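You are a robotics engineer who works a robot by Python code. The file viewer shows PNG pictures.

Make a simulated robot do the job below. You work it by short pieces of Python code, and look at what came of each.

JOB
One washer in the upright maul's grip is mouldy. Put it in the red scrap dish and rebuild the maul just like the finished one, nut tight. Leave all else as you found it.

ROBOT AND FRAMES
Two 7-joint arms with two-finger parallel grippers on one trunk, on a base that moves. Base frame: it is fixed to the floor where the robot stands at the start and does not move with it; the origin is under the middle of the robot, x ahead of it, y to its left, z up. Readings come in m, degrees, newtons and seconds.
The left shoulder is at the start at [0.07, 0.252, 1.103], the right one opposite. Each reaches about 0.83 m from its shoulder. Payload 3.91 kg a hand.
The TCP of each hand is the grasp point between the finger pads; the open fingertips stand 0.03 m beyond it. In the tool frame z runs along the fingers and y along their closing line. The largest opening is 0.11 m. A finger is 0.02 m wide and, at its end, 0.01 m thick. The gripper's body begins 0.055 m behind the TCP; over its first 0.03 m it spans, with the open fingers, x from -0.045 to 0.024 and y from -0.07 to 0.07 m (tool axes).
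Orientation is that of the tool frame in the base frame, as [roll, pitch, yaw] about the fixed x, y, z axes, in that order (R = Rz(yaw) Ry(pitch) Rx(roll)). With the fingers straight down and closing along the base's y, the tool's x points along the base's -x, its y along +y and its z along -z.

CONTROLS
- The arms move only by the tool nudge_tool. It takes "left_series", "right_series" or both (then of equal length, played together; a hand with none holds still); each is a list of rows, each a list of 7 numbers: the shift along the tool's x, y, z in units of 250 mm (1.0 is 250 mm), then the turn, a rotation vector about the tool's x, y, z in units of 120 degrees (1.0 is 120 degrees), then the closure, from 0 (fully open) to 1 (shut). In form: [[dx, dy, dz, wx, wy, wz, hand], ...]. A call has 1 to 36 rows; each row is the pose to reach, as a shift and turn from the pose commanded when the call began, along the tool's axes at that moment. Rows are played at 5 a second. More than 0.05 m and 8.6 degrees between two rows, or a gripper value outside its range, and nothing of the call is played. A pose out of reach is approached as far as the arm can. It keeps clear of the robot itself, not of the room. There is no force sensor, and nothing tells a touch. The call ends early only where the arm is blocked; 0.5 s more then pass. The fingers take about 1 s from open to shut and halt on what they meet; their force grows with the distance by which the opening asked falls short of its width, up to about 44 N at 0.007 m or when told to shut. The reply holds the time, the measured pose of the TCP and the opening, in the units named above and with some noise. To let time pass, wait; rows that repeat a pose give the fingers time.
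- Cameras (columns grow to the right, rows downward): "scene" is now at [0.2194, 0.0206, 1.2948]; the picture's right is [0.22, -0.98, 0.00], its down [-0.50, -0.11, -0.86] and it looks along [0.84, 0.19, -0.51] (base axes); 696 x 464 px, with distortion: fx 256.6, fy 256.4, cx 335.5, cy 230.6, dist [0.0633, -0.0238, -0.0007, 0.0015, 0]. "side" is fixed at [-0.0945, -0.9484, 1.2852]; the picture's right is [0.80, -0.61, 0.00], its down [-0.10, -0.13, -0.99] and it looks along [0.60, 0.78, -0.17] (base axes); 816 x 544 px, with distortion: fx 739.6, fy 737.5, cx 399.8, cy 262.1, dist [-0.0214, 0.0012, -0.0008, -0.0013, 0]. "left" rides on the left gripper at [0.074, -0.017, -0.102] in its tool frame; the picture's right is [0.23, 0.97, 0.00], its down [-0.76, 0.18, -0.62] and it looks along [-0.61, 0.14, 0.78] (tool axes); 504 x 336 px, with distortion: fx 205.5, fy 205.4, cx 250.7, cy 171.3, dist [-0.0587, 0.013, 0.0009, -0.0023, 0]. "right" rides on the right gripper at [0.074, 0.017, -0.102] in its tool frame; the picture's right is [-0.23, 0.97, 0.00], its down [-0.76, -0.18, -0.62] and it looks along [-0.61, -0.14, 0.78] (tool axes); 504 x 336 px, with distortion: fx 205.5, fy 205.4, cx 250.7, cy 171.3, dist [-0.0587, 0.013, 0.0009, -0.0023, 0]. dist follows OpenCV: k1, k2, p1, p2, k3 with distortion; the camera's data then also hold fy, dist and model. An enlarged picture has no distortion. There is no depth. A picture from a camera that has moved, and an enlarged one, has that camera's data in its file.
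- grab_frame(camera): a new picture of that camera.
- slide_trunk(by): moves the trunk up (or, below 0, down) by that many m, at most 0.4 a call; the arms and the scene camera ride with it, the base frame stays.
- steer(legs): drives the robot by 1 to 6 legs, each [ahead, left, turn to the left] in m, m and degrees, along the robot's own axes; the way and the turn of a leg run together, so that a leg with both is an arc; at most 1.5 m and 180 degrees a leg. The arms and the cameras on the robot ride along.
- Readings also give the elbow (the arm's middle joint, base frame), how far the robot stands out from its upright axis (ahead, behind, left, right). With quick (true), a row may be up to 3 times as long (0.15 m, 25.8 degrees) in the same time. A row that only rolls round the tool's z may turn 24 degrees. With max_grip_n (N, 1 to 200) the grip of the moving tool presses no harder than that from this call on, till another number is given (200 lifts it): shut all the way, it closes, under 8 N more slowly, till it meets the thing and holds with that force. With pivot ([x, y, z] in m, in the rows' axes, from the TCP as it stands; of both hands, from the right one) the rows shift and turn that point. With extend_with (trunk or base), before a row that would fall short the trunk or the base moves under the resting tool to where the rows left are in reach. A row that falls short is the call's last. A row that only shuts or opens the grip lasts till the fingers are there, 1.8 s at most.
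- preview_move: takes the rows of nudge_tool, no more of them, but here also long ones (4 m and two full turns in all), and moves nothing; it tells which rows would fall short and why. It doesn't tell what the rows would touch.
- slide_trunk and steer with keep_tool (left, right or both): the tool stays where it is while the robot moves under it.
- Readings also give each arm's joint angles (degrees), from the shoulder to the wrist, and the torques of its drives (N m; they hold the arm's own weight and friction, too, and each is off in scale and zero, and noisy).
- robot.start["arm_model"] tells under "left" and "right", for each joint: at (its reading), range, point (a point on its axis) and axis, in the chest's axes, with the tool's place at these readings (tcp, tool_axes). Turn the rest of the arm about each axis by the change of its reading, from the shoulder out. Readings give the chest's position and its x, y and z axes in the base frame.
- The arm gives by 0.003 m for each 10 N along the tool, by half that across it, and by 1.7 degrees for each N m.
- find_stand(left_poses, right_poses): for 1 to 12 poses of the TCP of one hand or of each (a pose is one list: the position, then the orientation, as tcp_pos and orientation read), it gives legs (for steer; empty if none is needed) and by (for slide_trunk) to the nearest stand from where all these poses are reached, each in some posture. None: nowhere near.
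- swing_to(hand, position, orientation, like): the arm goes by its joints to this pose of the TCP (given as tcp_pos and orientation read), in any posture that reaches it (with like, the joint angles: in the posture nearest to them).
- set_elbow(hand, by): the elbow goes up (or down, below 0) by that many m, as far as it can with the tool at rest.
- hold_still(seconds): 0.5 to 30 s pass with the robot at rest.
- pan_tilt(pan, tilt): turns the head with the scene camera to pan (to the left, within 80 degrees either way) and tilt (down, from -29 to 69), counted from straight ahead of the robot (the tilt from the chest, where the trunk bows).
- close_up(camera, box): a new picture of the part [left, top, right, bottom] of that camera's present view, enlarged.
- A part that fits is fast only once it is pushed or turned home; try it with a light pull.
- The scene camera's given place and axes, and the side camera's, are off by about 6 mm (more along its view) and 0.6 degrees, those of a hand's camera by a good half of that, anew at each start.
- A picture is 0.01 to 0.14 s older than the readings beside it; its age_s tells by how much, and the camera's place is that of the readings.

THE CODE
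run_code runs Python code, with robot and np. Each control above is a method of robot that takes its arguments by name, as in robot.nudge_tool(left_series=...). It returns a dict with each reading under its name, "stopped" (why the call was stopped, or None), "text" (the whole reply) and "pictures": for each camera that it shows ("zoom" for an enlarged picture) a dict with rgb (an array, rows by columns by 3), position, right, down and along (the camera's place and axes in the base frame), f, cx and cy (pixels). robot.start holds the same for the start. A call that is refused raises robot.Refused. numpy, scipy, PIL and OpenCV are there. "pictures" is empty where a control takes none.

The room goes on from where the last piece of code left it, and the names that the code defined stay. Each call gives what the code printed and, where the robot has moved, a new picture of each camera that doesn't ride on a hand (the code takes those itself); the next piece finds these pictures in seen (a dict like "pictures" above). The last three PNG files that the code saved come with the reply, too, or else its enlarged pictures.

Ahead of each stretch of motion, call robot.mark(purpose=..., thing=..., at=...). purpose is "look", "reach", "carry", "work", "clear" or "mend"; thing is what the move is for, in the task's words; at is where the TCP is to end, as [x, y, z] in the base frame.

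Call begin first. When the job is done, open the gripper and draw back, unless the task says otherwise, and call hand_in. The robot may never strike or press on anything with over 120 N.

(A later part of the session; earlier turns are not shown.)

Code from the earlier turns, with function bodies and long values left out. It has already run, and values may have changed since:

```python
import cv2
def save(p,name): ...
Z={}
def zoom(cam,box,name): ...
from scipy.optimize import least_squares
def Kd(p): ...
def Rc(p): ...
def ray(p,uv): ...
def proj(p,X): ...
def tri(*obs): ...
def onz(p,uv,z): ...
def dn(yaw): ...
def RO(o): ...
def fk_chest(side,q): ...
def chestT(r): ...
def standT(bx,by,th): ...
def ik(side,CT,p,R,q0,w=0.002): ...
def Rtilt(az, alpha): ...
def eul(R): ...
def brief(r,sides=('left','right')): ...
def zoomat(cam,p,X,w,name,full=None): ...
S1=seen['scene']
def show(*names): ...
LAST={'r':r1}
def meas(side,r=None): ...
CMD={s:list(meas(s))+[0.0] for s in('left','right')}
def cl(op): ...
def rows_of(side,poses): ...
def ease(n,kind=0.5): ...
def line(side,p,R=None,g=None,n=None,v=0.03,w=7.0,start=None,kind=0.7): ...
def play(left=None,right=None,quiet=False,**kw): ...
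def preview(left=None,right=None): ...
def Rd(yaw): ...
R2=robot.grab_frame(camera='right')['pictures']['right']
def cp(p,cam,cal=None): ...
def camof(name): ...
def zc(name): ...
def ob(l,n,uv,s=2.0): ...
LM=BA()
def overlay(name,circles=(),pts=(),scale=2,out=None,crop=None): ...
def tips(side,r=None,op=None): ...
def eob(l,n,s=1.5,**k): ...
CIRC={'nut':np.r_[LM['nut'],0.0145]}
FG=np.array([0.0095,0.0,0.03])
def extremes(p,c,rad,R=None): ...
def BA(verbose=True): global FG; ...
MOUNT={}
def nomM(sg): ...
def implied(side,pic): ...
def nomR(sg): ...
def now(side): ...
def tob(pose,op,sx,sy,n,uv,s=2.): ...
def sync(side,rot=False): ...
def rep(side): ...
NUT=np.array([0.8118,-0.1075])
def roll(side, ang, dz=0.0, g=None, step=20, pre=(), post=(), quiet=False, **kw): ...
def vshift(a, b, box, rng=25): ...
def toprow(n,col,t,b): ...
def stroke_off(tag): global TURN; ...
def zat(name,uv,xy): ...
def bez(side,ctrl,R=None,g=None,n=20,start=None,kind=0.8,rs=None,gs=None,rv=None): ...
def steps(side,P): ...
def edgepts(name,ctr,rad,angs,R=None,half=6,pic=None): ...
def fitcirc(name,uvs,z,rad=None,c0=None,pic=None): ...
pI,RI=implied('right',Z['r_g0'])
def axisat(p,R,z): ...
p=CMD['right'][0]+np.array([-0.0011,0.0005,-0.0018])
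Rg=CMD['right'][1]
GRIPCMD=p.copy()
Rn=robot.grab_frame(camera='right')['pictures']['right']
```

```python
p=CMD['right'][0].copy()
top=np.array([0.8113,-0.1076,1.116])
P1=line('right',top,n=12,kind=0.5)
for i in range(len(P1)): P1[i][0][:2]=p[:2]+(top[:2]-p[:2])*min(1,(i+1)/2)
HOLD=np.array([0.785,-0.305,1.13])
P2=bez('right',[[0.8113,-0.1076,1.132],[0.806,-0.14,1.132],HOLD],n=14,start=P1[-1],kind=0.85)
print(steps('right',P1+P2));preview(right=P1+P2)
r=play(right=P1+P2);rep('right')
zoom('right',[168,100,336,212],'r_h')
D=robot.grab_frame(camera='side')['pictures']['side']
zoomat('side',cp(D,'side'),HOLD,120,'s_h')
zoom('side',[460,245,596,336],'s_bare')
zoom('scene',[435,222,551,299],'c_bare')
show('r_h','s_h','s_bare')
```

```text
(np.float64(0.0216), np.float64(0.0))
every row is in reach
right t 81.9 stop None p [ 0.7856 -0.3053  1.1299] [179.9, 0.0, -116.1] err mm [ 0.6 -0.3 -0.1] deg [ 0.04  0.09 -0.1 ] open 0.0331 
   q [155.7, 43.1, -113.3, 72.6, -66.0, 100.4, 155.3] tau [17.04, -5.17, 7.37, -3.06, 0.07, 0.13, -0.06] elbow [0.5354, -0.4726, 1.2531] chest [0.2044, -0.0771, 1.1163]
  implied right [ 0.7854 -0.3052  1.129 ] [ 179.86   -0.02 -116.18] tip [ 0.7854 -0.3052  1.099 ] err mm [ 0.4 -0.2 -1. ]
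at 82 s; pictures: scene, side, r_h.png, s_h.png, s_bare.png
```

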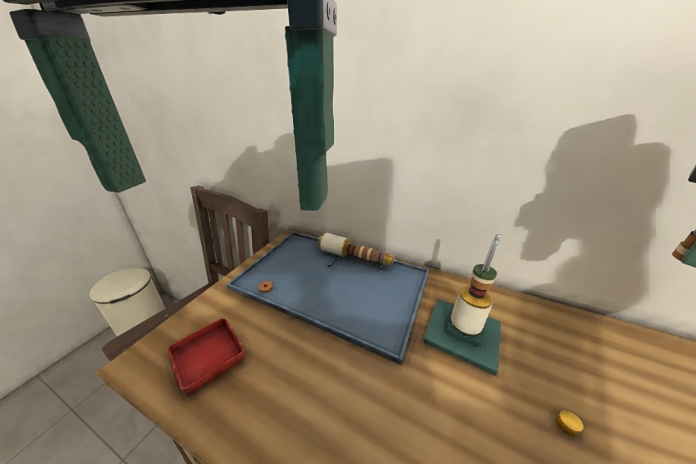

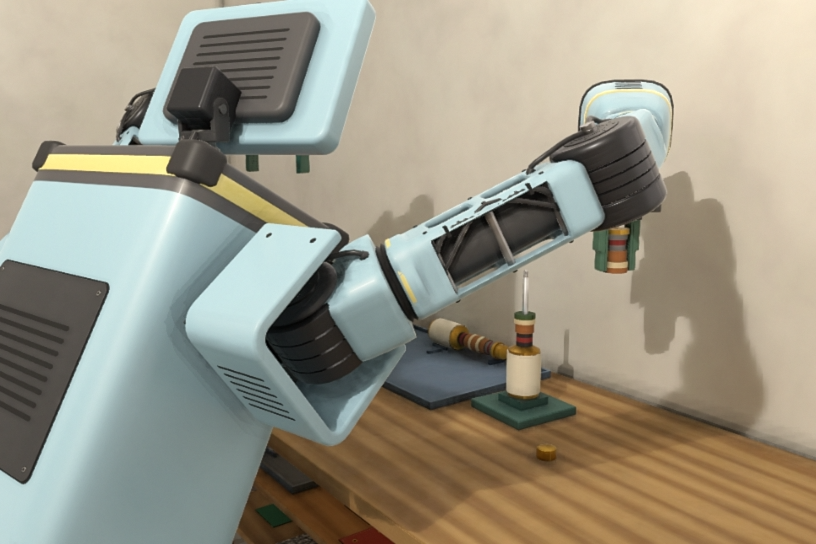

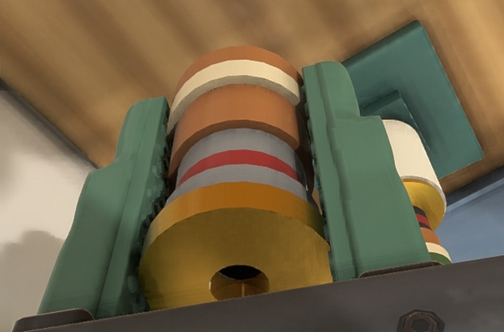

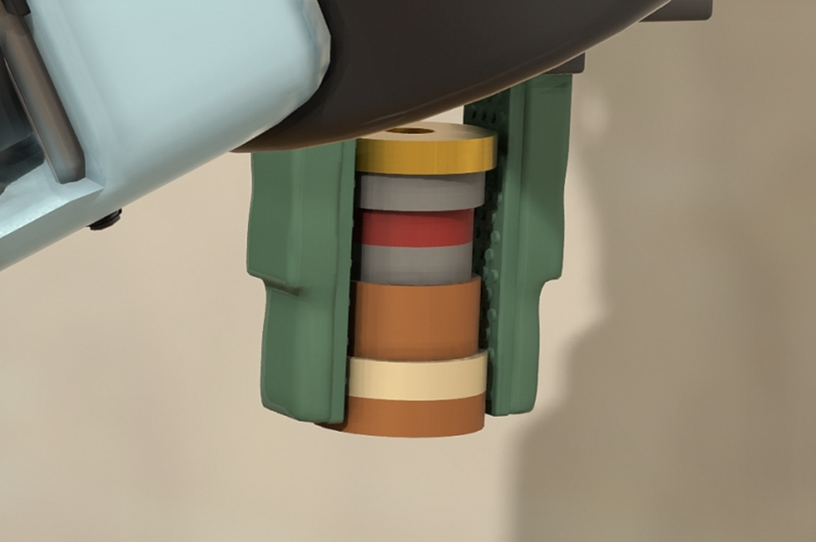

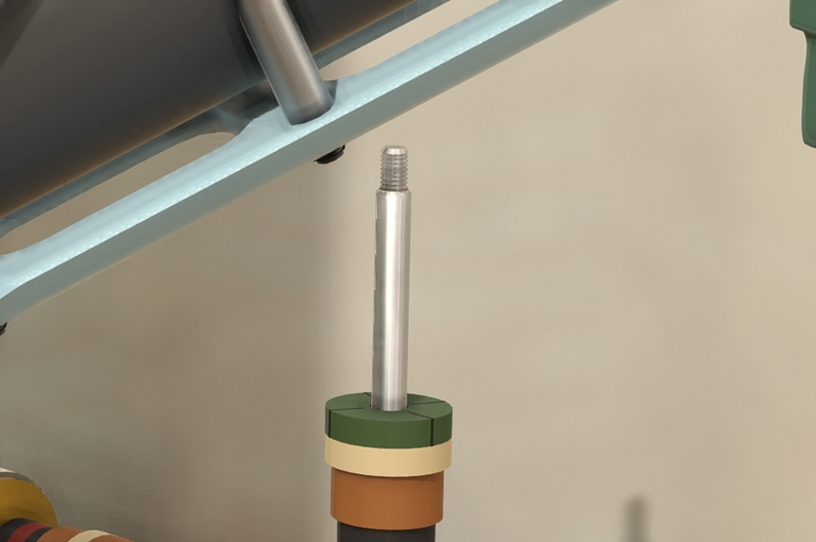

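```python
CT=chestT(LAST['r']);qL=np.array(LAST['r']['left_joint angles'])
AZ=-25;AL=35
RG=Rtilt(AZ,AL);hG=np.array([np.cos(np.radians(AZ)),np.sin(np.radians(AZ)),0])
CORN=np.array([-0.0096,0,0.030])
def tcp_for(axis_xy,zc_,R,back=0.002):
    h=R[:,2].copy();h[2]=0;h/=np.linalg.norm(h)
    return np.r_[axis_xy,zc_]-back*h-R@CORN
pG=tcp_for(NUT,0.9888,RG);print('grasp tcp',pG)
pPre=pG-0.055*hG+[0,0,0.035]
q0=np.array([135,-6,-97,58,85,-58,-148.])
qG,e,el=ik('left',CT,pG,RG,q0);print(qG.round(),e,el)
qU,e,el=ik('left',CT,pG+[0,0,0.095],RG,q0);print(qU.round(),e,el)
qP,e,el=ik('left',CT,pPre,RG,q0);print(pPre,qP.round(),e,el)
for s in np.linspace(0,1,11):
    T,pts=fk_chest('left',qL+(qP-qL)*s);T=CT@T;print(round(s,1),T[:3,3],'tip',T[:3,3]+0.03*T[:3,2],'cam',T[:3,:3]@MOUNT['left'][0]+T[:3,3],(CT@np.r_[pts[3],1])[:3])
```

```text
grasp tcp [ 0.8015 -0.1027  1.0189]
[ 132.   -8.  -97.   58.   87.  -58. -147.] 1.767508456531396e-09 [0.493  0.1697 1.1722]
[ 139.  -11.  -91.   49.   93.  -67. -155.] 3.6356347540229375e-08 [0.4814 0.1508 1.2129]
[ 0.7517 -0.0795  1.0539] [ 137.    1.  -96.   77.   86.  -61. -138.] 3.7309550715086936e-08 [0.48   0.2222 1.2074]
0.0 [0.4634 0.1055 1.267 ] tip [0.4633 0.1055 1.237 ] cam [0.3953 0.0724 1.3692] [0.3576 0.3553 1.3097]
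0.1 [0.4985 0.0839 1.2498] tip [0.4995 0.0824 1.2199] cam [0.4196 0.0805 1.3495] [0.3739 0.3436 1.3038]
0.2 [0.5333 0.0633 1.231 ] tip [0.5356 0.0608 1.2012] cam [0.4521 0.0901 1.3251] [0.3895 0.3314 1.2967]
0.3 [0.5673 0.0439 1.2107] tip [0.571  0.0404 1.1811] cam [0.4927 0.098  1.2984] [0.4043 0.3189 1.2885]
0.4 [0.6001 0.0255 1.1893] tip [0.6055 0.0212 1.1601] cam [0.54   0.1011 1.272 ] [0.4183 0.3061 1.2792]
0.5 [0.6314 0.0078 1.167 ] tip [0.6385 0.003  1.1383] cam [0.5915 0.0968 1.2487] [0.4314 0.2928 1.269 ]
0.6 [ 0.6607 -0.0093  1.1443] tip [ 0.6695 -0.0147  1.1161] cam [0.6431 0.083  1.23  ] [0.4434 0.2793 1.258 ]
0.7 [ 0.6877 -0.0263  1.1213] tip [ 0.6983 -0.032   1.0939] cam [0.6902 0.0586 1.216 ] [0.4543 0.2654 1.2462]
0.8 [ 0.712  -0.0434  1.0984] tip [ 0.7244 -0.0496  1.0718] cam [0.7278 0.0242 1.205 ] [0.4641 0.2513 1.2338]
0.9 [ 0.7335 -0.061   1.0759] tip [ 0.7475 -0.0677  1.0502] cam [ 0.752  -0.0182  1.1942] [0.4727 0.2369 1.2208]
1.0 [ 0.7517 -0.0795  1.0539] tip [ 0.7673 -0.0867  1.0293] cam [ 0.7609 -0.0648  1.1799] [0.48   0.2222 1.2074]
at 82 s; pictures: none, as the robot has not moved
```

```python
robot.mark(purpose='reach',thing='mouldy washer',at=pG.round(4).tolist())
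r=robot.swing_to(hand='left',position=pPre.tolist(),orientation=eul(RG).tolist(),like=qP.tolist());LAST['r']=r;brief(r)
CMD['left']=[pPre.copy(),RG,0.0];rep('left');rep('right')
Ln=robot.grab_frame(camera='left')['pictures']['left'];save(Ln,'l.png')
zoomat('left',Ln,[0.8118,-0.1075,1.02],168,'l_p0')
zoom('side',[440,245,596,349],'s_p0')
```

```text
t 87.5 stopped None base [0.1527, -0.0886, 12.8] chest [0.2057, -0.0787, 1.1134]
  left [0.7521, -0.0785, 1.0533] [180.0, -35.0, -25.0] open 0.1102 q [135.2, 2.0, -92.6, 77.1, 83.1, -64.2, -137.9] tau [18.73, 2.28, 8.34, -1.05, -0.42, 0.57, 0.09]
  right [0.7856, -0.305, 1.1298] [179.9, 0.0, -116.1] open 0.0331 q [156.0, 42.9, -113.1, 72.4, -65.9, 100.7, 155.3] tau [16.45, -4.14, 7.31, -2.64, 0.04, -0.06, 0.03]
  implied left [ 0.7527 -0.0794  1.0538] [179.86 -35.09 -24.84] tip [ 0.7683 -0.0867  1.0293] err mm [ 1.  0. -0.]
  implied right [ 0.7854 -0.3049  1.1289] [ 179.87   -0.03 -116.14] tip [ 0.7853 -0.3049  1.0989] err mm [ 0.4  0.1 -1.1]
at 88 s; pictures: scene, side, l.png, l_p0.png, s_p0.png
```

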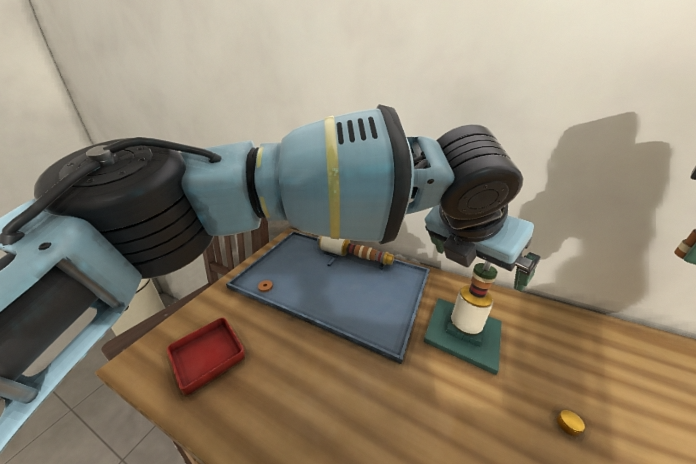

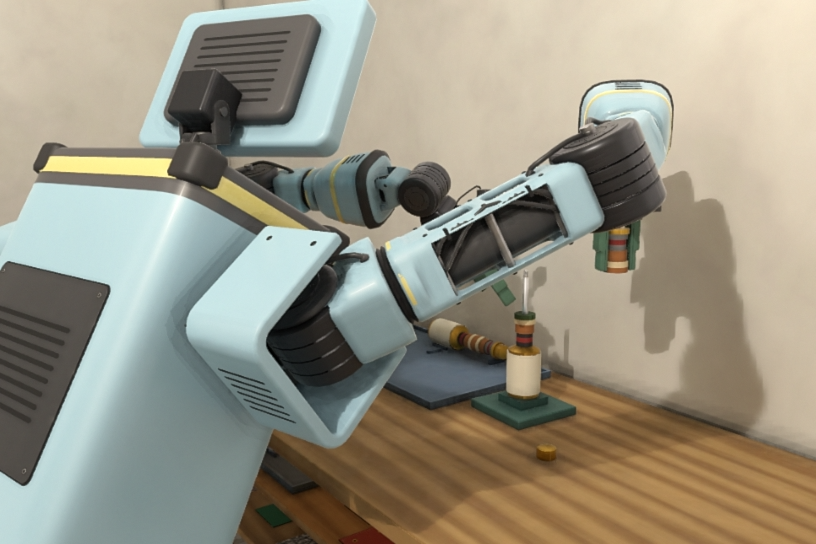

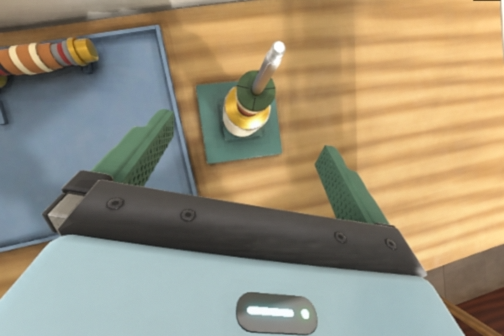

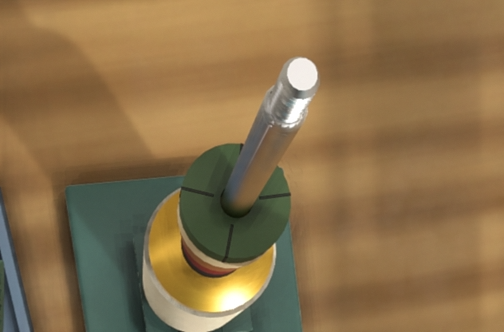

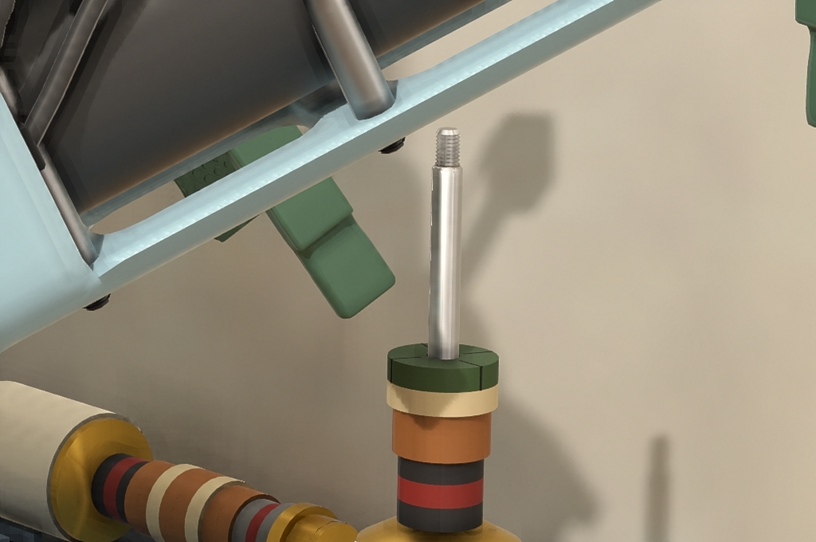

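```python
zoom('left',[165,70,315,170],'l_p0s')
zoom('left',[125,95,209,151],'l_p0fl')
zoom('left',[290,130,374,186],'l_p0fr')
pL=implied('left',Z['l_p0'])
def tipsP(pose,op): return [pose[0]+pose[1]@np.array([a*FG[0],b*(op/2+FG[1]),FG[2]]) for a in(1,-1) for b in(1,-1)]
overlay('l_p0s',pts=[LM[k] for k in('NL','NR','FL','FR')],circles=[(np.r_[NUT,0.995],0.018)])
overlay('l_p0fl',pts=tipsP(pL,0.1102),scale=1);overlay('l_p0fr',pts=tipsP(pL,0.1102),scale=1)
print(proj(zc('l_p0'),[0.8118,-0.1076,1.0703]),proj(zc('s_p0'),tipsP(pL,0.1102)))
```

```text
[299.4335  72.9804] [[391.3953 278.2588]
 [269.1152 210.0363]
 [342.7695 315.8748]
 [224.4275 244.4112]]
at 88 s; pictures: l_p0s_o.png, l_p0fl_o.png, l_p0fr_o.png
```

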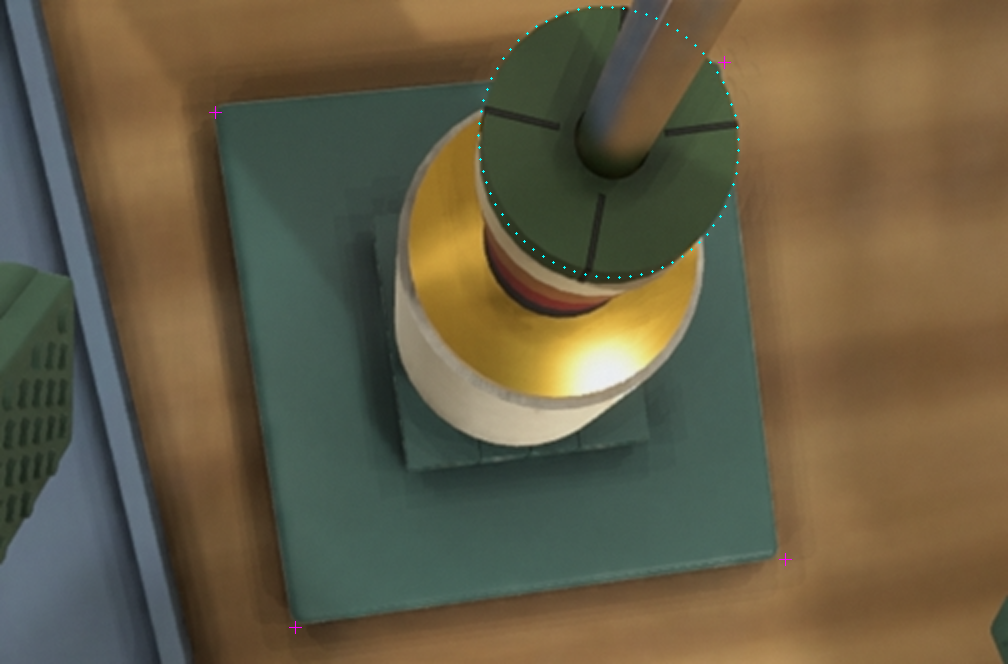

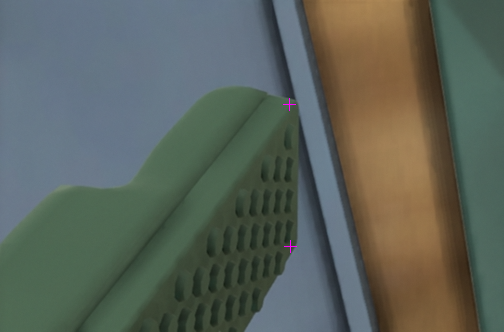

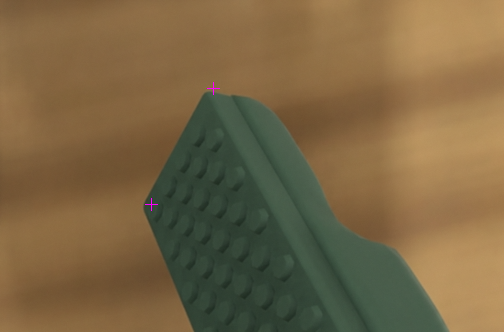

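```python
ob('FL','l_p0s',(108,52));ob('NL','l_p0s',(148,312));ob('NR','l_p0s',(388.5,278))
LM['stud']=np.array([0.8118,-0.1076,1.0703])
ob('stud','l_p0',(302,74),1.5);ob('stud','s_p0',(448.3,129),1.5);ob('stud','s_bare',(395.3,147.5),1.5);ob('stud','c_rod',(401,95),3)
CIRC['green']=np.r_[NUT,0.995,0.018]
eob('green','l_p0s',L=240.5,R=369.5,T=3,B=141)
eob('green','s_bare',L=326,R=453,B=419,T=392.5)
eob('green','s_p0',L=387.5,R=498.5,B=367,T=344)
opL=0.1102-0.001
tob(pL,opL,1,-1,'l_p0fl',(298,101));tob(pL,opL,-1,-1,'l_p0fl',(298,244));tob(pL,opL,1,1,'l_p0fr',(209,91));tob(pL,opL,-1,1,'l_p0fr',(143,207))
BA()
```

```text
NL r1_st [-0.1  1. ]; NR r1_st [-0.3 -0.7]; FL r1_st [0.7 0.5]; FR r1_st [ 0.1 -1.6]; FL r2_st [-1.1  0.1]; FR r2_st [-0.4  1.6]; NR r2_st [-0.3 -0.2]; NL c1_all [-0.9 -5.6]; NR c1_all [1.5 0.4]; FL c1_all [0.4 0.1]; FR c1_all [-0.8  1. ]; NR s_A [-0.5  0.2]; NL s_A [-1.1  0.7]; FR s_A [ 1.5 -0.8]; FR r3_st [-2.2 -0.7]; NR r3_st [-0.3  1.7]; NL r3_st [-0.3 -3.8]; FL l_p0s [0.1 0.8]; NL l_p0s [-1.4 -0.5]; NR l_p0s [1.7 0.9]; stud l_p0 [-0.1  0.4]; stud s_p0 [ 0.6 -0.2]; stud s_bare [ 0.3 -0.2]; stud c_rod [-0.6 -0.2]; tip s2_f [1.2 1.6]; tip s2_f [0.9 1.6]; tip s2_f [-0.2 -0.1]; tip c2_f [-2.4  0.6]; tip c2_f [-0.4  0.9]; tip r3_nut [-0.3 -0. ]; tip r3_nut [1.  1.4]; tip r3_nut [-1.1  0. ]; tip s3_f [-0.  -2.3]; tip s3_f [-0.5 -0.7]; tip s3_f [-0.4 -2.2]; tip l_p0fl [0.1 0.5]; tip l_p0fl [-0.9  0.3]; tip l_p0fr [-0.9 -0.6]; tip l_p0fr [ 1.5 -0.4]; nut r1_nut [ 1.5  2.8 -1.3 -0.6]; nut r2_nut [-0.5  0.   2.9  2.7]; nut r3_nut [-0.1 -1.7 -1.3 -2.2]; nut s2_f [-0.2  0.5  0.5]; nut s3_f [-0.8  0.3  0.7]; nut c2_f [ 2.4 -0.1 -0.5]; green l_p0s [ 0.1  0.5  0.8 -2.4]; green s_bare [-1.  -0.3  1.6 -1. ]; green s_p0 [-0.3  0.4  1.  -1.4]
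right [ 1.2  1.5 -3.7] [-0.15  0.15 -0.17] sd [0.4 0.5 1.3]
left [-0.6 -0.3 -0.7] [-0.14  0.24 -0.46] sd [0.6 0.7 0.8]
scene [1.9 0.6 6.3] [0.3  0.31 0.4 ] sd [3.3 3.  2.9]
side [-0.8 -0.  -1. ] [0.4  0.08 0.42] sd [4.8 4.8 4.9]
finger [0.0097 0.0009 0.0301]
FL [ 0.8825 -0.0506  0.835 ] sd [0.9 0.7 2.7]
FR [ 0.8682 -0.1783  0.8363] sd [0.7 0.7 1.6]
NL [ 0.755  -0.0366  0.8351] sd [0.7 0.7 1.7]
NR [ 0.7412 -0.1638  0.8379] sd [0.6 0.6 1.4]
stud [ 0.8121 -0.1075  1.0703] sd [0.4 0.3 0.6]
circle nut [ 0.8117 -0.1075  1.0742  0.0144] sd [0.2 0.1 0.6 0.1]
circle green [ 0.8116 -0.1074  0.9954  0.018 ] sd [0.4 0.3 0.6 0.2]
at 88 s; pictures: none, as the robot has not moved
```

```python
robot.mark(purpose='reach',thing='mouldy washer',at=pG.round(4).tolist())
P=bez('left',[pG-0.01*hG+[0,0,0.02],pG],g=0.52,n=8,kind=0.8)
r=play(left=P);pl=rep('left')
zoom('left',[185,95,311,179],'l_g0')
zoom('side',[478,275,568,335],'s_lg0')
ops=r['left_opening']
overlay('l_g0',[(np.r_[pl[0][:2]+(NUT-pG[:2]),0.9952],0.018)],tipsP(implied('left',Z['l_g0']),ops))
overlay('s_lg0',[(np.r_[NUT,z],0.018) for z in(0.9952,0.987)],tipsP(pl,ops),scale=1)
print(np.array(tipsP(pl,ops)))
```

```text
left t 89.5 stop None p [ 0.8013 -0.103   1.0189] [-180.0, -34.8, -25.3] err mm [-0.2 -0.3  0. ] deg [ 0.08  0.18 -0.3 ] open 0.0528 
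   q [129.2, -7.6, -93.6, 58.5, 83.3, -60.7, -147.7] tau [19.46, 1.37, 6.77, -0.7, -0.43, 0.59, 0.07] elbow [0.4938, 0.1719, 1.163] chest [0.2039, -0.0794, 1.118]
  implied left [ 0.8025 -0.1023  1.0184] [179.98 -34.76 -25.23] tip [ 0.8179 -0.1096  0.9938] err mm [ 0.9  0.4 -0.5]
[[ 0.8135 -0.1377  0.9992]
 [ 0.8368 -0.0882  0.9992]
 [ 0.7991 -0.1309  0.9882]
 [ 0.8224 -0.0814  0.9882]]
at 90 s; pictures: scene, side, s_lg0.png, l_g0_o.png, s_lg0_o.png
```

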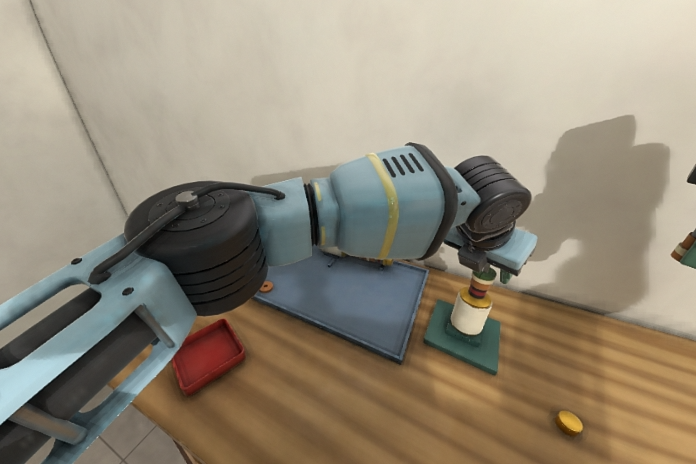

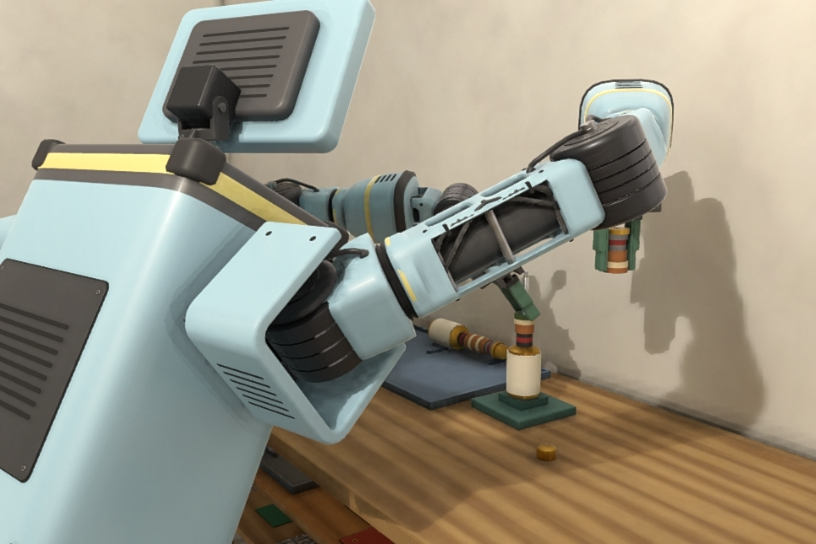

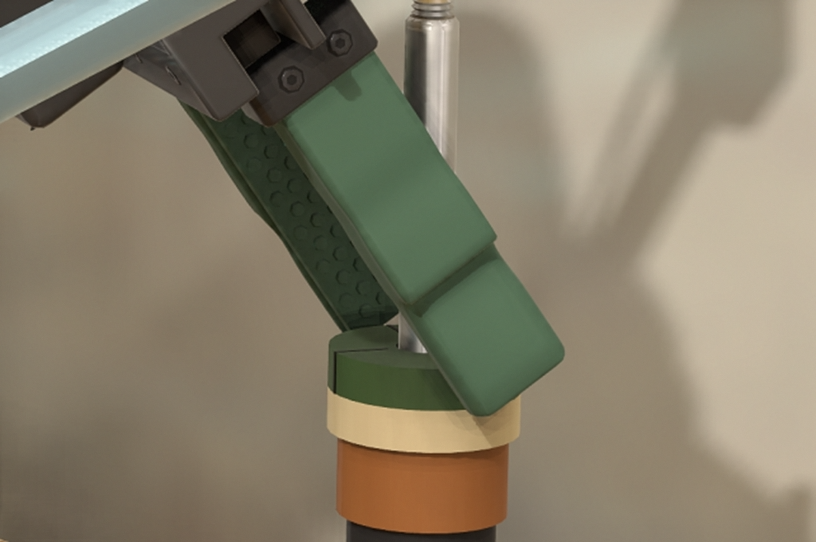

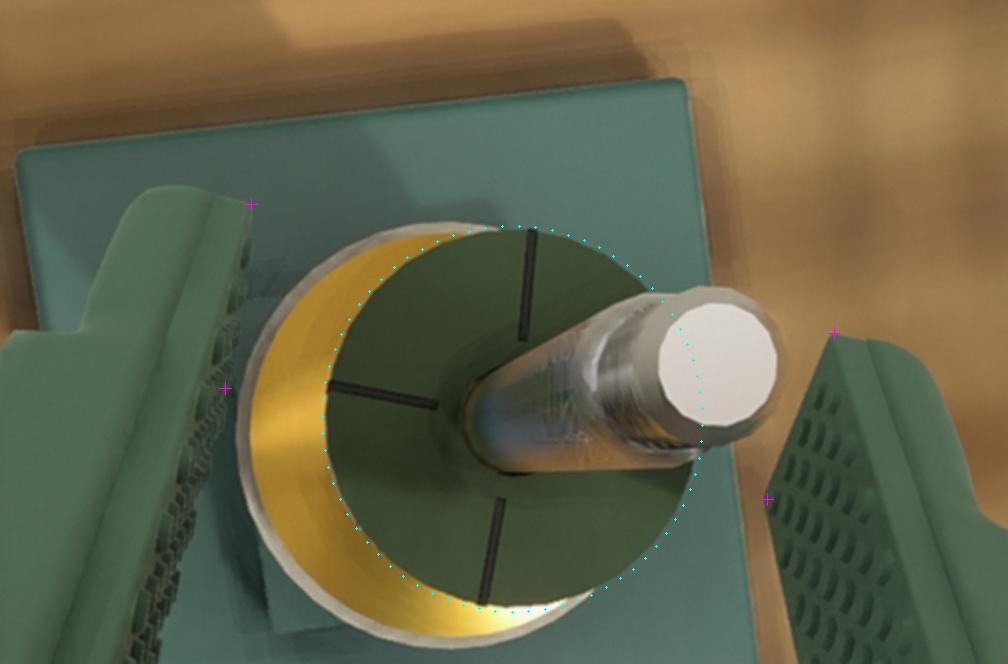

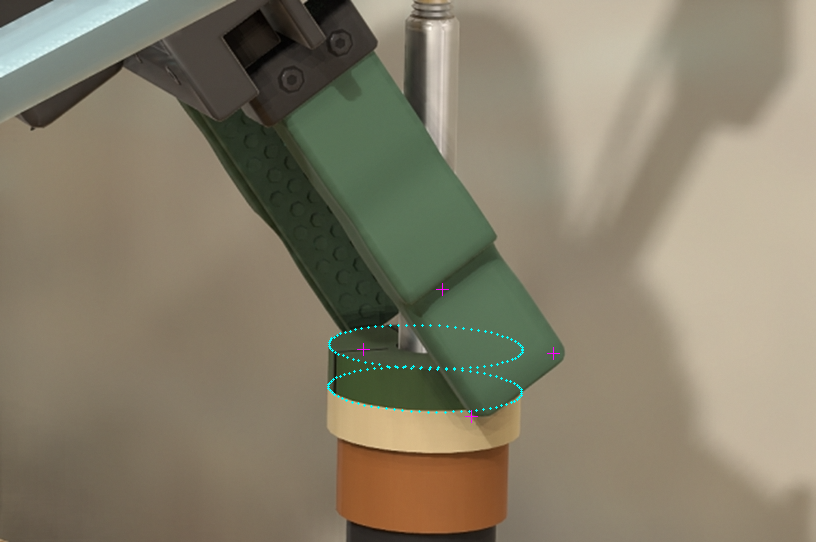

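```python
r=play(left=[(pG,RG,1.0)],max_grip_n=15);rep('left')
robot.mark(purpose='carry',thing='mouldy washer',at=[0.55,0.35,0.87])
r=play(left=line('left',pG+[0,0,0.012],n=3,kind=0.3));pl=rep('left')
zoom('left',[185,95,311,179],'l_g1')
zoom('side',[478,275,568,335],'s_lg1')
```

```text
left t 91.5 stop None p [ 0.8017 -0.1031  1.0187] [-179.9, -34.8, -24.9] err mm [ 0.2 -0.4 -0.2] deg [0.16 0.15 0.16] open 0.0323 
   q [129.2, -7.7, -93.7, 58.4, 83.2, -60.8, -147.2] tau [19.93, 0.78, 7.19, -0.39, -0.28, 0.51, -0.02] elbow [0.499, 0.1707, 1.1629] chest [0.204, -0.0794, 1.118]
  implied left [ 0.8028 -0.1024  1.0181] [179.97 -34.76 -24.8 ] tip [ 0.8183 -0.1096  0.9935] err mm [ 1.2  0.3 -0.8]
left t 92.4 stop None p [ 0.801  -0.1023  1.0307] [-179.9, -34.8, -24.9] err mm [-0.5  0.4 -0.2] deg [0.16 0.15 0.16] open 0.0323 
   q [130.1, -7.9, -92.8, 57.9, 83.7, -61.8, -147.9] tau [20.64, 1.14, 7.21, -1.14, -0.25, 0.44, -0.03] elbow [0.4948, 0.1704, 1.1688] chest [0.204, -0.0794, 1.1181]
  implied left [ 0.8013 -0.1036  1.0309] [-179.94  -34.78  -24.86] tip [ 0.8168 -0.1108  1.0063] err mm [-0.3 -0.9  0. ]
at 92 s; pictures: scene, side, l_g1.png, s_lg1.png
```

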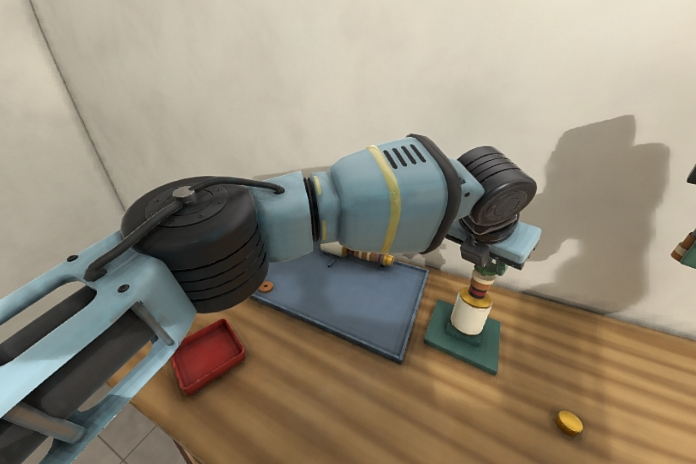

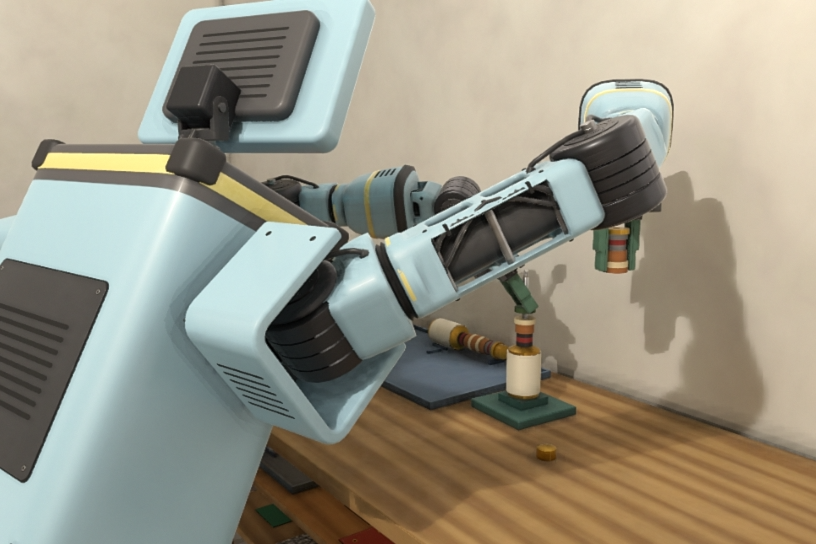

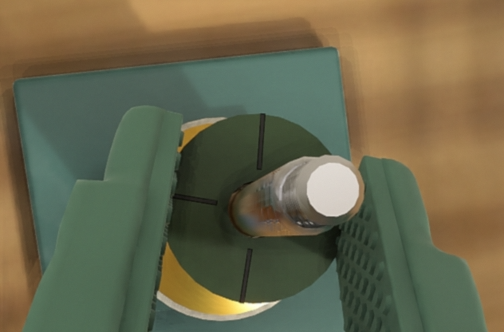

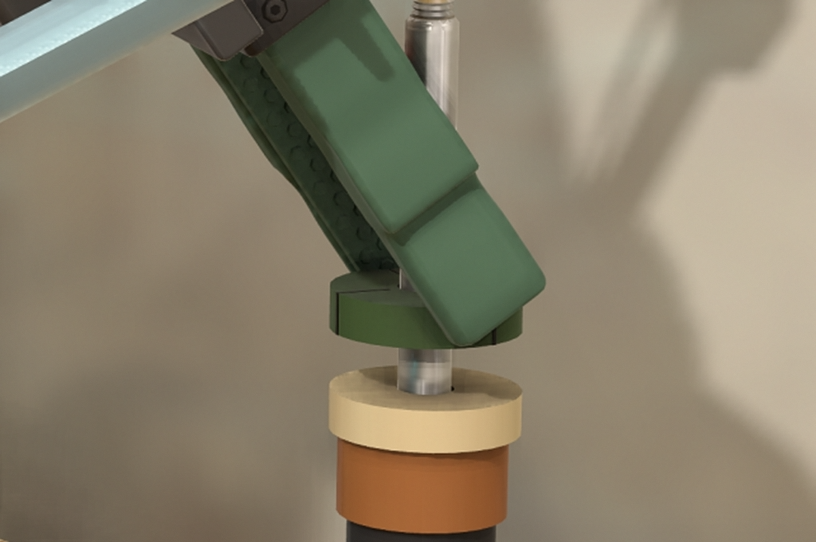

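```python
Z['s_dishc']=Z['s_dish']
cs=[]
for a,b in [((66,338),(235,404)),((372,312),(390,285)),((350,234),(293,212)),((64,256),(139,315))]:
    X,e=tri((zc('s_dish'),a),(zc('c_dish'),b));cs.append(X);print('dish corner',X,e)
DISH=np.mean(cs,0);print(DISH)
print('dish bottom',zat('s_dish',(75,401),cs[0][:2]),zat('s_dish',(368,379),cs[1][:2]))
print('spare',tri((zc('s_dish'),(643,206)),(zc('c_spare'),(344,204))))
print('spare',tri((zc('s_dish'),(643,206)),(cp(S1,'scene'),(265.5,285)),(cp(R2,'right'),(92,172))))
print('spare',tri((zc('c_spare'),(344,204)),(cp(R2,'right'),(92,172))))
save(Z['r2_spare'],'r2_spare.png')
RD=Rtilt(22,35)
pD=tcp_for(DISH[:2],0.834,RD);print(pD)
P1=line('left',pG+[0,0,0.096],n=9,kind=0.4)
P2=bez('left',[pG+[0,0,0.115],pG+[-0.04,0.04,0.125],[0.60,0.2,1.12],pD+[0,0,0.15],pD+[0,0,0.01]],RD,n=22,start=P1[-1],kind=0.8)
print(steps('left',P1+P2));print(np.array([a[0] for a in P2]));preview(left=P1+P2)
```

```text
dish corner [0.4773 0.3116 0.8489] [0.0016, 0.0016]
dish corner [0.5712 0.2672 0.8495] [0.0008, 0.0008]
dish corner [0.6143 0.3594 0.8491] [0.0, 0.0]
dish corner [0.5183 0.402  0.8491] [0.0009, 0.0009]
[0.5452 0.335  0.8491]
dish bottom [0.4779 0.3113 0.8252] [0.5699 0.2679 0.8253]
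spare (array([0.741 , 0.3518, 0.8386]), [0.0002, 0.0002])
spare (array([0.7446, 0.3549, 0.8367]), [0.0013, 0.0006, 0.0013])
spare (array([0.7448, 0.3545, 0.8352]), [0.0002, 0.0002])
[0.5347 0.3308 0.8641]
(np.float64(0.0414), np.float64(2.5))
[[ 0.7988 -0.0996  1.1216]
 [ 0.7911 -0.0897  1.126 ]
 [ 0.7805 -0.0751  1.1282]
 [ 0.7675 -0.0564  1.1288]
 [ 0.7523 -0.034   1.1277]
 [ 0.7353 -0.0082  1.125 ]
 [ 0.7169  0.0204  1.1205]
 [ 0.6974  0.0513  1.1141]
 [ 0.6772  0.0838  1.1058]
 [ 0.6567  0.1173  1.0953]
 [ 0.6364  0.1511  1.0825]
 [ 0.6168  0.1842  1.0674]
 [ 0.5984  0.2158  1.0499]
 [ 0.5816  0.2451  1.0299]
 [ 0.5671  0.2709  1.0077]
 [ 0.5552  0.2924  0.9837]
 [ 0.5463  0.3088  0.959 ]
 [ 0.5404  0.3199  0.935 ]
 [ 0.537   0.3264  0.9134]
 [ 0.5354  0.3295  0.8956]
 [ 0.5348  0.3306  0.8823]
 [ 0.5347  0.3308  0.8741]]
every row is in reach
at 92 s; pictures: scene, side, r2_spare.png
```

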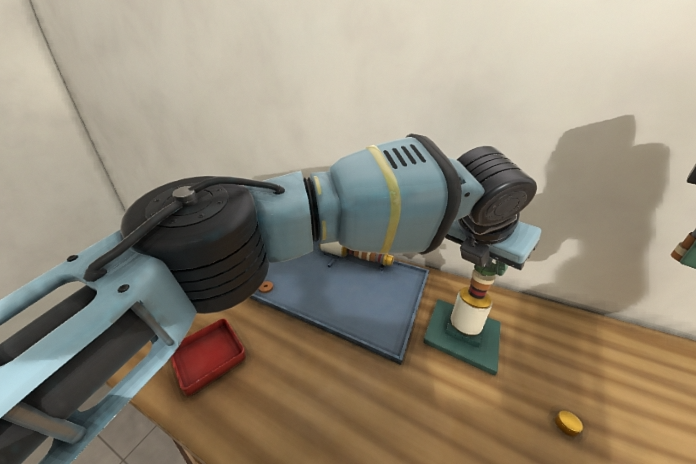

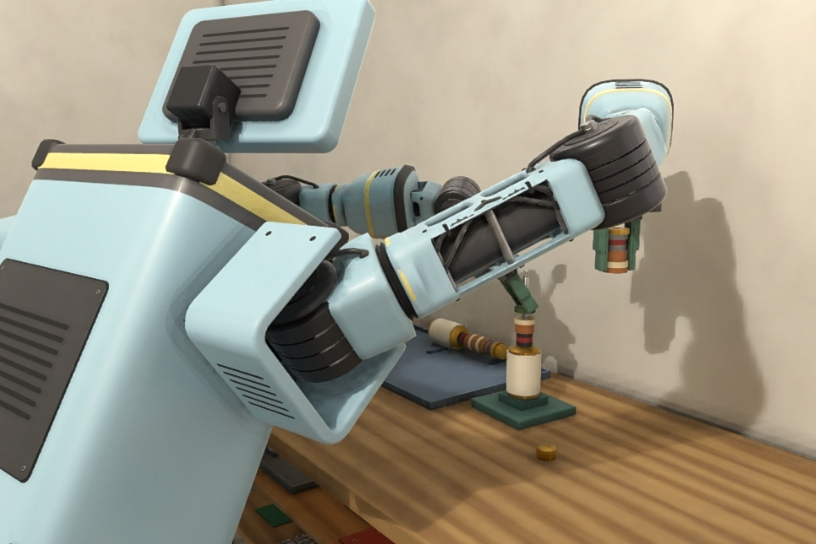

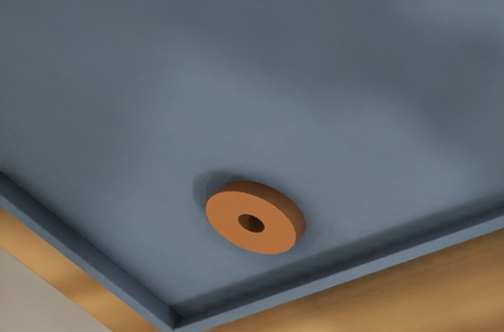

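```python
robot.mark(purpose='carry',thing='mouldy washer',at=pD.round(4).tolist())
P2=bez('left',[pG+[0,0,0.115],pG+[-0.04,0.04,0.125],[0.60,0.2,1.12],pD+[0,0,0.15],pD+[0,0,0.002]],RD,n=22,start=P1[-1],kind=0.85)
r=play(left=P1+P2);pl=rep('left')
Ld=robot.grab_frame(camera='left')['pictures']['left'];save(Ld,'l.png');Z['l_d_full']=Ld
zoom('left',[130,60,370,220],'l_d0')
S=robot.grab_frame(camera='scene')['pictures']['scene'];zoomat('scene',cp(S,'scene'),DISH,130,'c_d0')
```

```text
left t 99.0 stop None p [0.5356 0.3304 0.8656] [-179.8, -34.9, 21.8] err mm [ 0.9 -0.4 -0.5] deg [ 0.11  0.15 -0.09] open 0.0324 
   q [118.2, 72.8, -106.1, 134.5, 41.8, -70.1, -97.7] tau [10.43, -0.44, 7.28, 2.12, -0.57, 0.1, 0.15] elbow [0.2194, 0.4998, 1.0936] chest [0.2056, -0.0781, 1.1123]
  implied left [0.5352 0.3294 0.8651] [-179.9   -34.9    21.94] tip [0.5511 0.3358 0.8405] err mm [ 0.5 -1.4 -1. ]
at 99 s; pictures: scene, side, l.png, l_d0.png, c_d0.png
```

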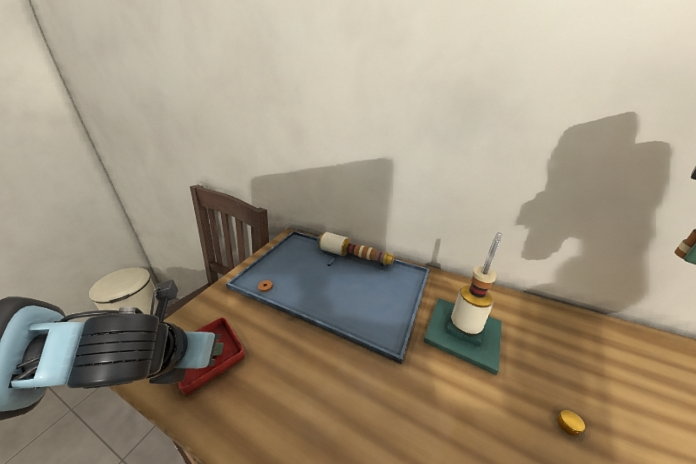

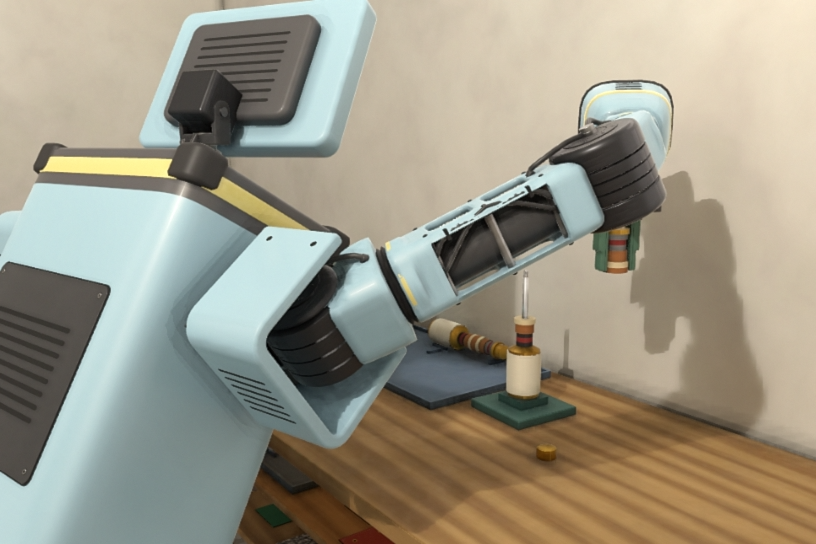

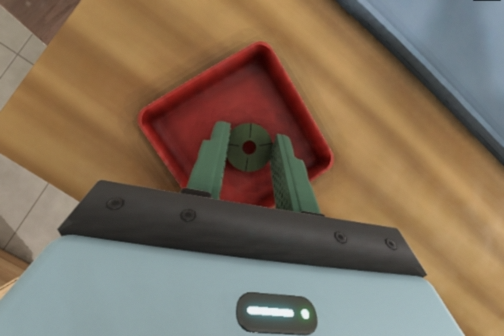

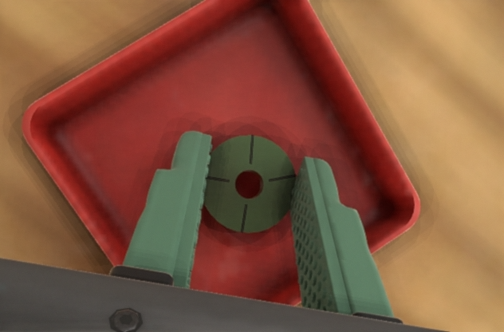

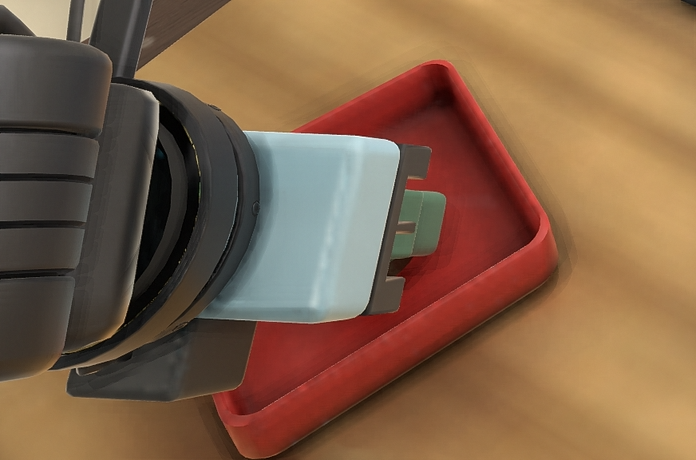

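```python
Lc=cp(Ld,'left')
print(tri((Lc,(262,42)),(zc('c_d0'),(445,61))),tri((Lc,(333.5,163.5)),(zc('c_d0'),(549,232))))
print(zat('c_d0',(556,272),[0.572,0.267]),zat('c_d0',(250,459),[0.477,0.311]))
zoom('left',[185,95,311,179],'l_green_in_hand')
p=CMD['left'][0]-[0,0,0.0065]
r=play(left=line('left',p,n=2));rep('left')
robot.mark(purpose='clear',thing='mouldy washer',at=(p+[0,0,0.06]).round(4).tolist())
r=play(left=[(p,RD,0.53)],quiet=True)
zoom('left',[185,95,311,179],'l_green_rel')
```

```text
(array([0.6205, 0.3689, 0.8372]), [0.0025, 0.0025]) (array([0.5746, 0.2716, 0.8435]), [0.0025, 0.0025])
[0.5721 0.2669 0.8303] [0.4799 0.31   0.8321]
left t 99.7 stop None p [0.5358 0.3304 0.8591] [-179.8, -34.9, 21.8] err mm [ 1.1 -0.4 -0.5] deg [ 0.11  0.15 -0.09] open 0.0324 
   q [117.3, 72.5, -106.5, 134.0, 40.7, -69.5, -97.2] tau [10.41, -0.22, 6.91, 1.76, -0.61, 0.14, 0.05] elbow [0.2216, 0.5022, 1.0879] chest [0.2056, -0.078, 1.1123]
  implied left [0.5359 0.3306 0.8592] [-179.89  -34.95   21.87] tip [0.5518 0.3371 0.8346] err mm [ 1.1 -0.2 -0.4]
at 100 s; pictures: scene, side, l_green_in_hand.png, l_green_rel.png
```

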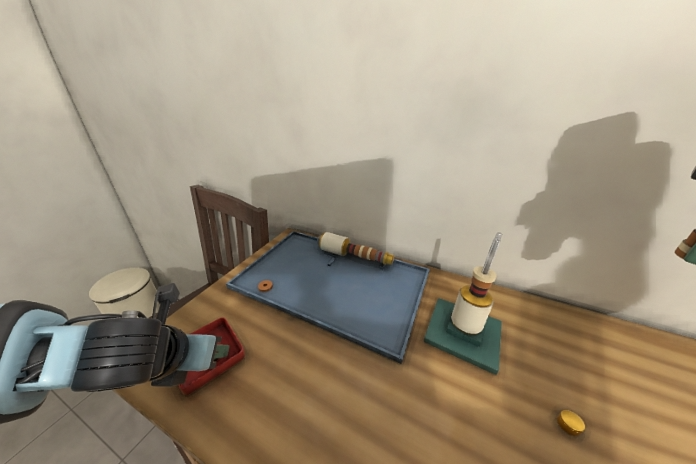

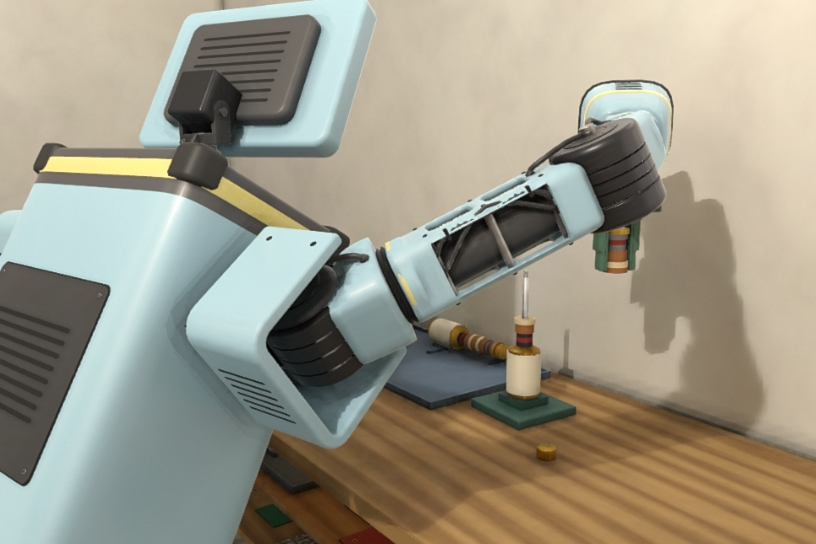

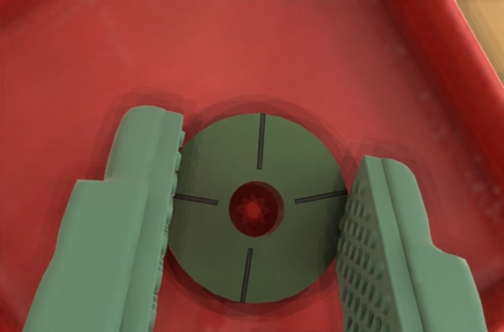

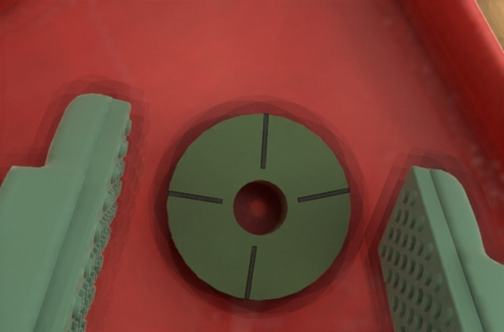

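```python
SP=np.array([0.746,0.357]);RS=Rtilt(12,35)
pS=tcp_for(SP,0.850,RS);p=CMD['left'][0]
robot.mark(purpose='reach',thing='spare washer',at=tcp_for(SP,0.826,RS).round(4).tolist())
P=bez('left',[p+[0,0,0.06],p+[0.02,0,0.085],pS+[-0.02,0,0.06],pS],RS,g=0.5,n=14,kind=0.8)
print(steps('left',P));print(np.array([a[0] for a in P]))
r=play(left=P);pl=rep('left')
zoom('left',[185,85,311,169],'l_s0')
S=robot.grab_frame(camera='scene')['pictures']['scene'];zoomat('scene',cp(S,'scene'),np.r_[SP,0.84],80,'c_s0')
```

```text
(np.float64(0.0269), np.float64(0.83))
[[0.5348 0.3308 0.8659]
 [0.5357 0.3308 0.8773]
 [0.5396 0.3311 0.8929]
 [0.5509 0.3323 0.9094]
 [0.5708 0.3346 0.9213]
 [0.5955 0.3377 0.9273]
 [0.6221 0.3411 0.9289]
 [0.6486 0.3446 0.9269]
 [0.6736 0.3478 0.922 ]
 [0.6957 0.3506 0.9147]
 [0.7134 0.3527 0.9054]
 [0.7257 0.354  0.8951]
 [0.7324 0.3546 0.8859]
 [0.7349 0.3546 0.8801]]
left t 103.8 stop None p [0.7355 0.3556 0.8803] [179.9, -35.0, 11.8] err mm [0.6 1.  0.2] deg [-0.08 -0.02 -0.26] open 0.0563 
   q [117.5, 48.8, -100.0, 90.0, 61.6, -53.9, -128.2] tau [18.36, -0.67, 8.48, 0.79, -0.4, 0.31, 0.04] elbow [0.346, 0.4503, 1.0966] chest [0.2051, -0.0788, 1.1182]
  implied left [0.7347 0.3546 0.8802] [179.88 -34.96  11.83] tip [0.7515 0.3581 0.8556] err mm [-0.2 -0.   0.2]
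at 104 s; pictures: scene, side, l_s0.png, c_s0.png
```

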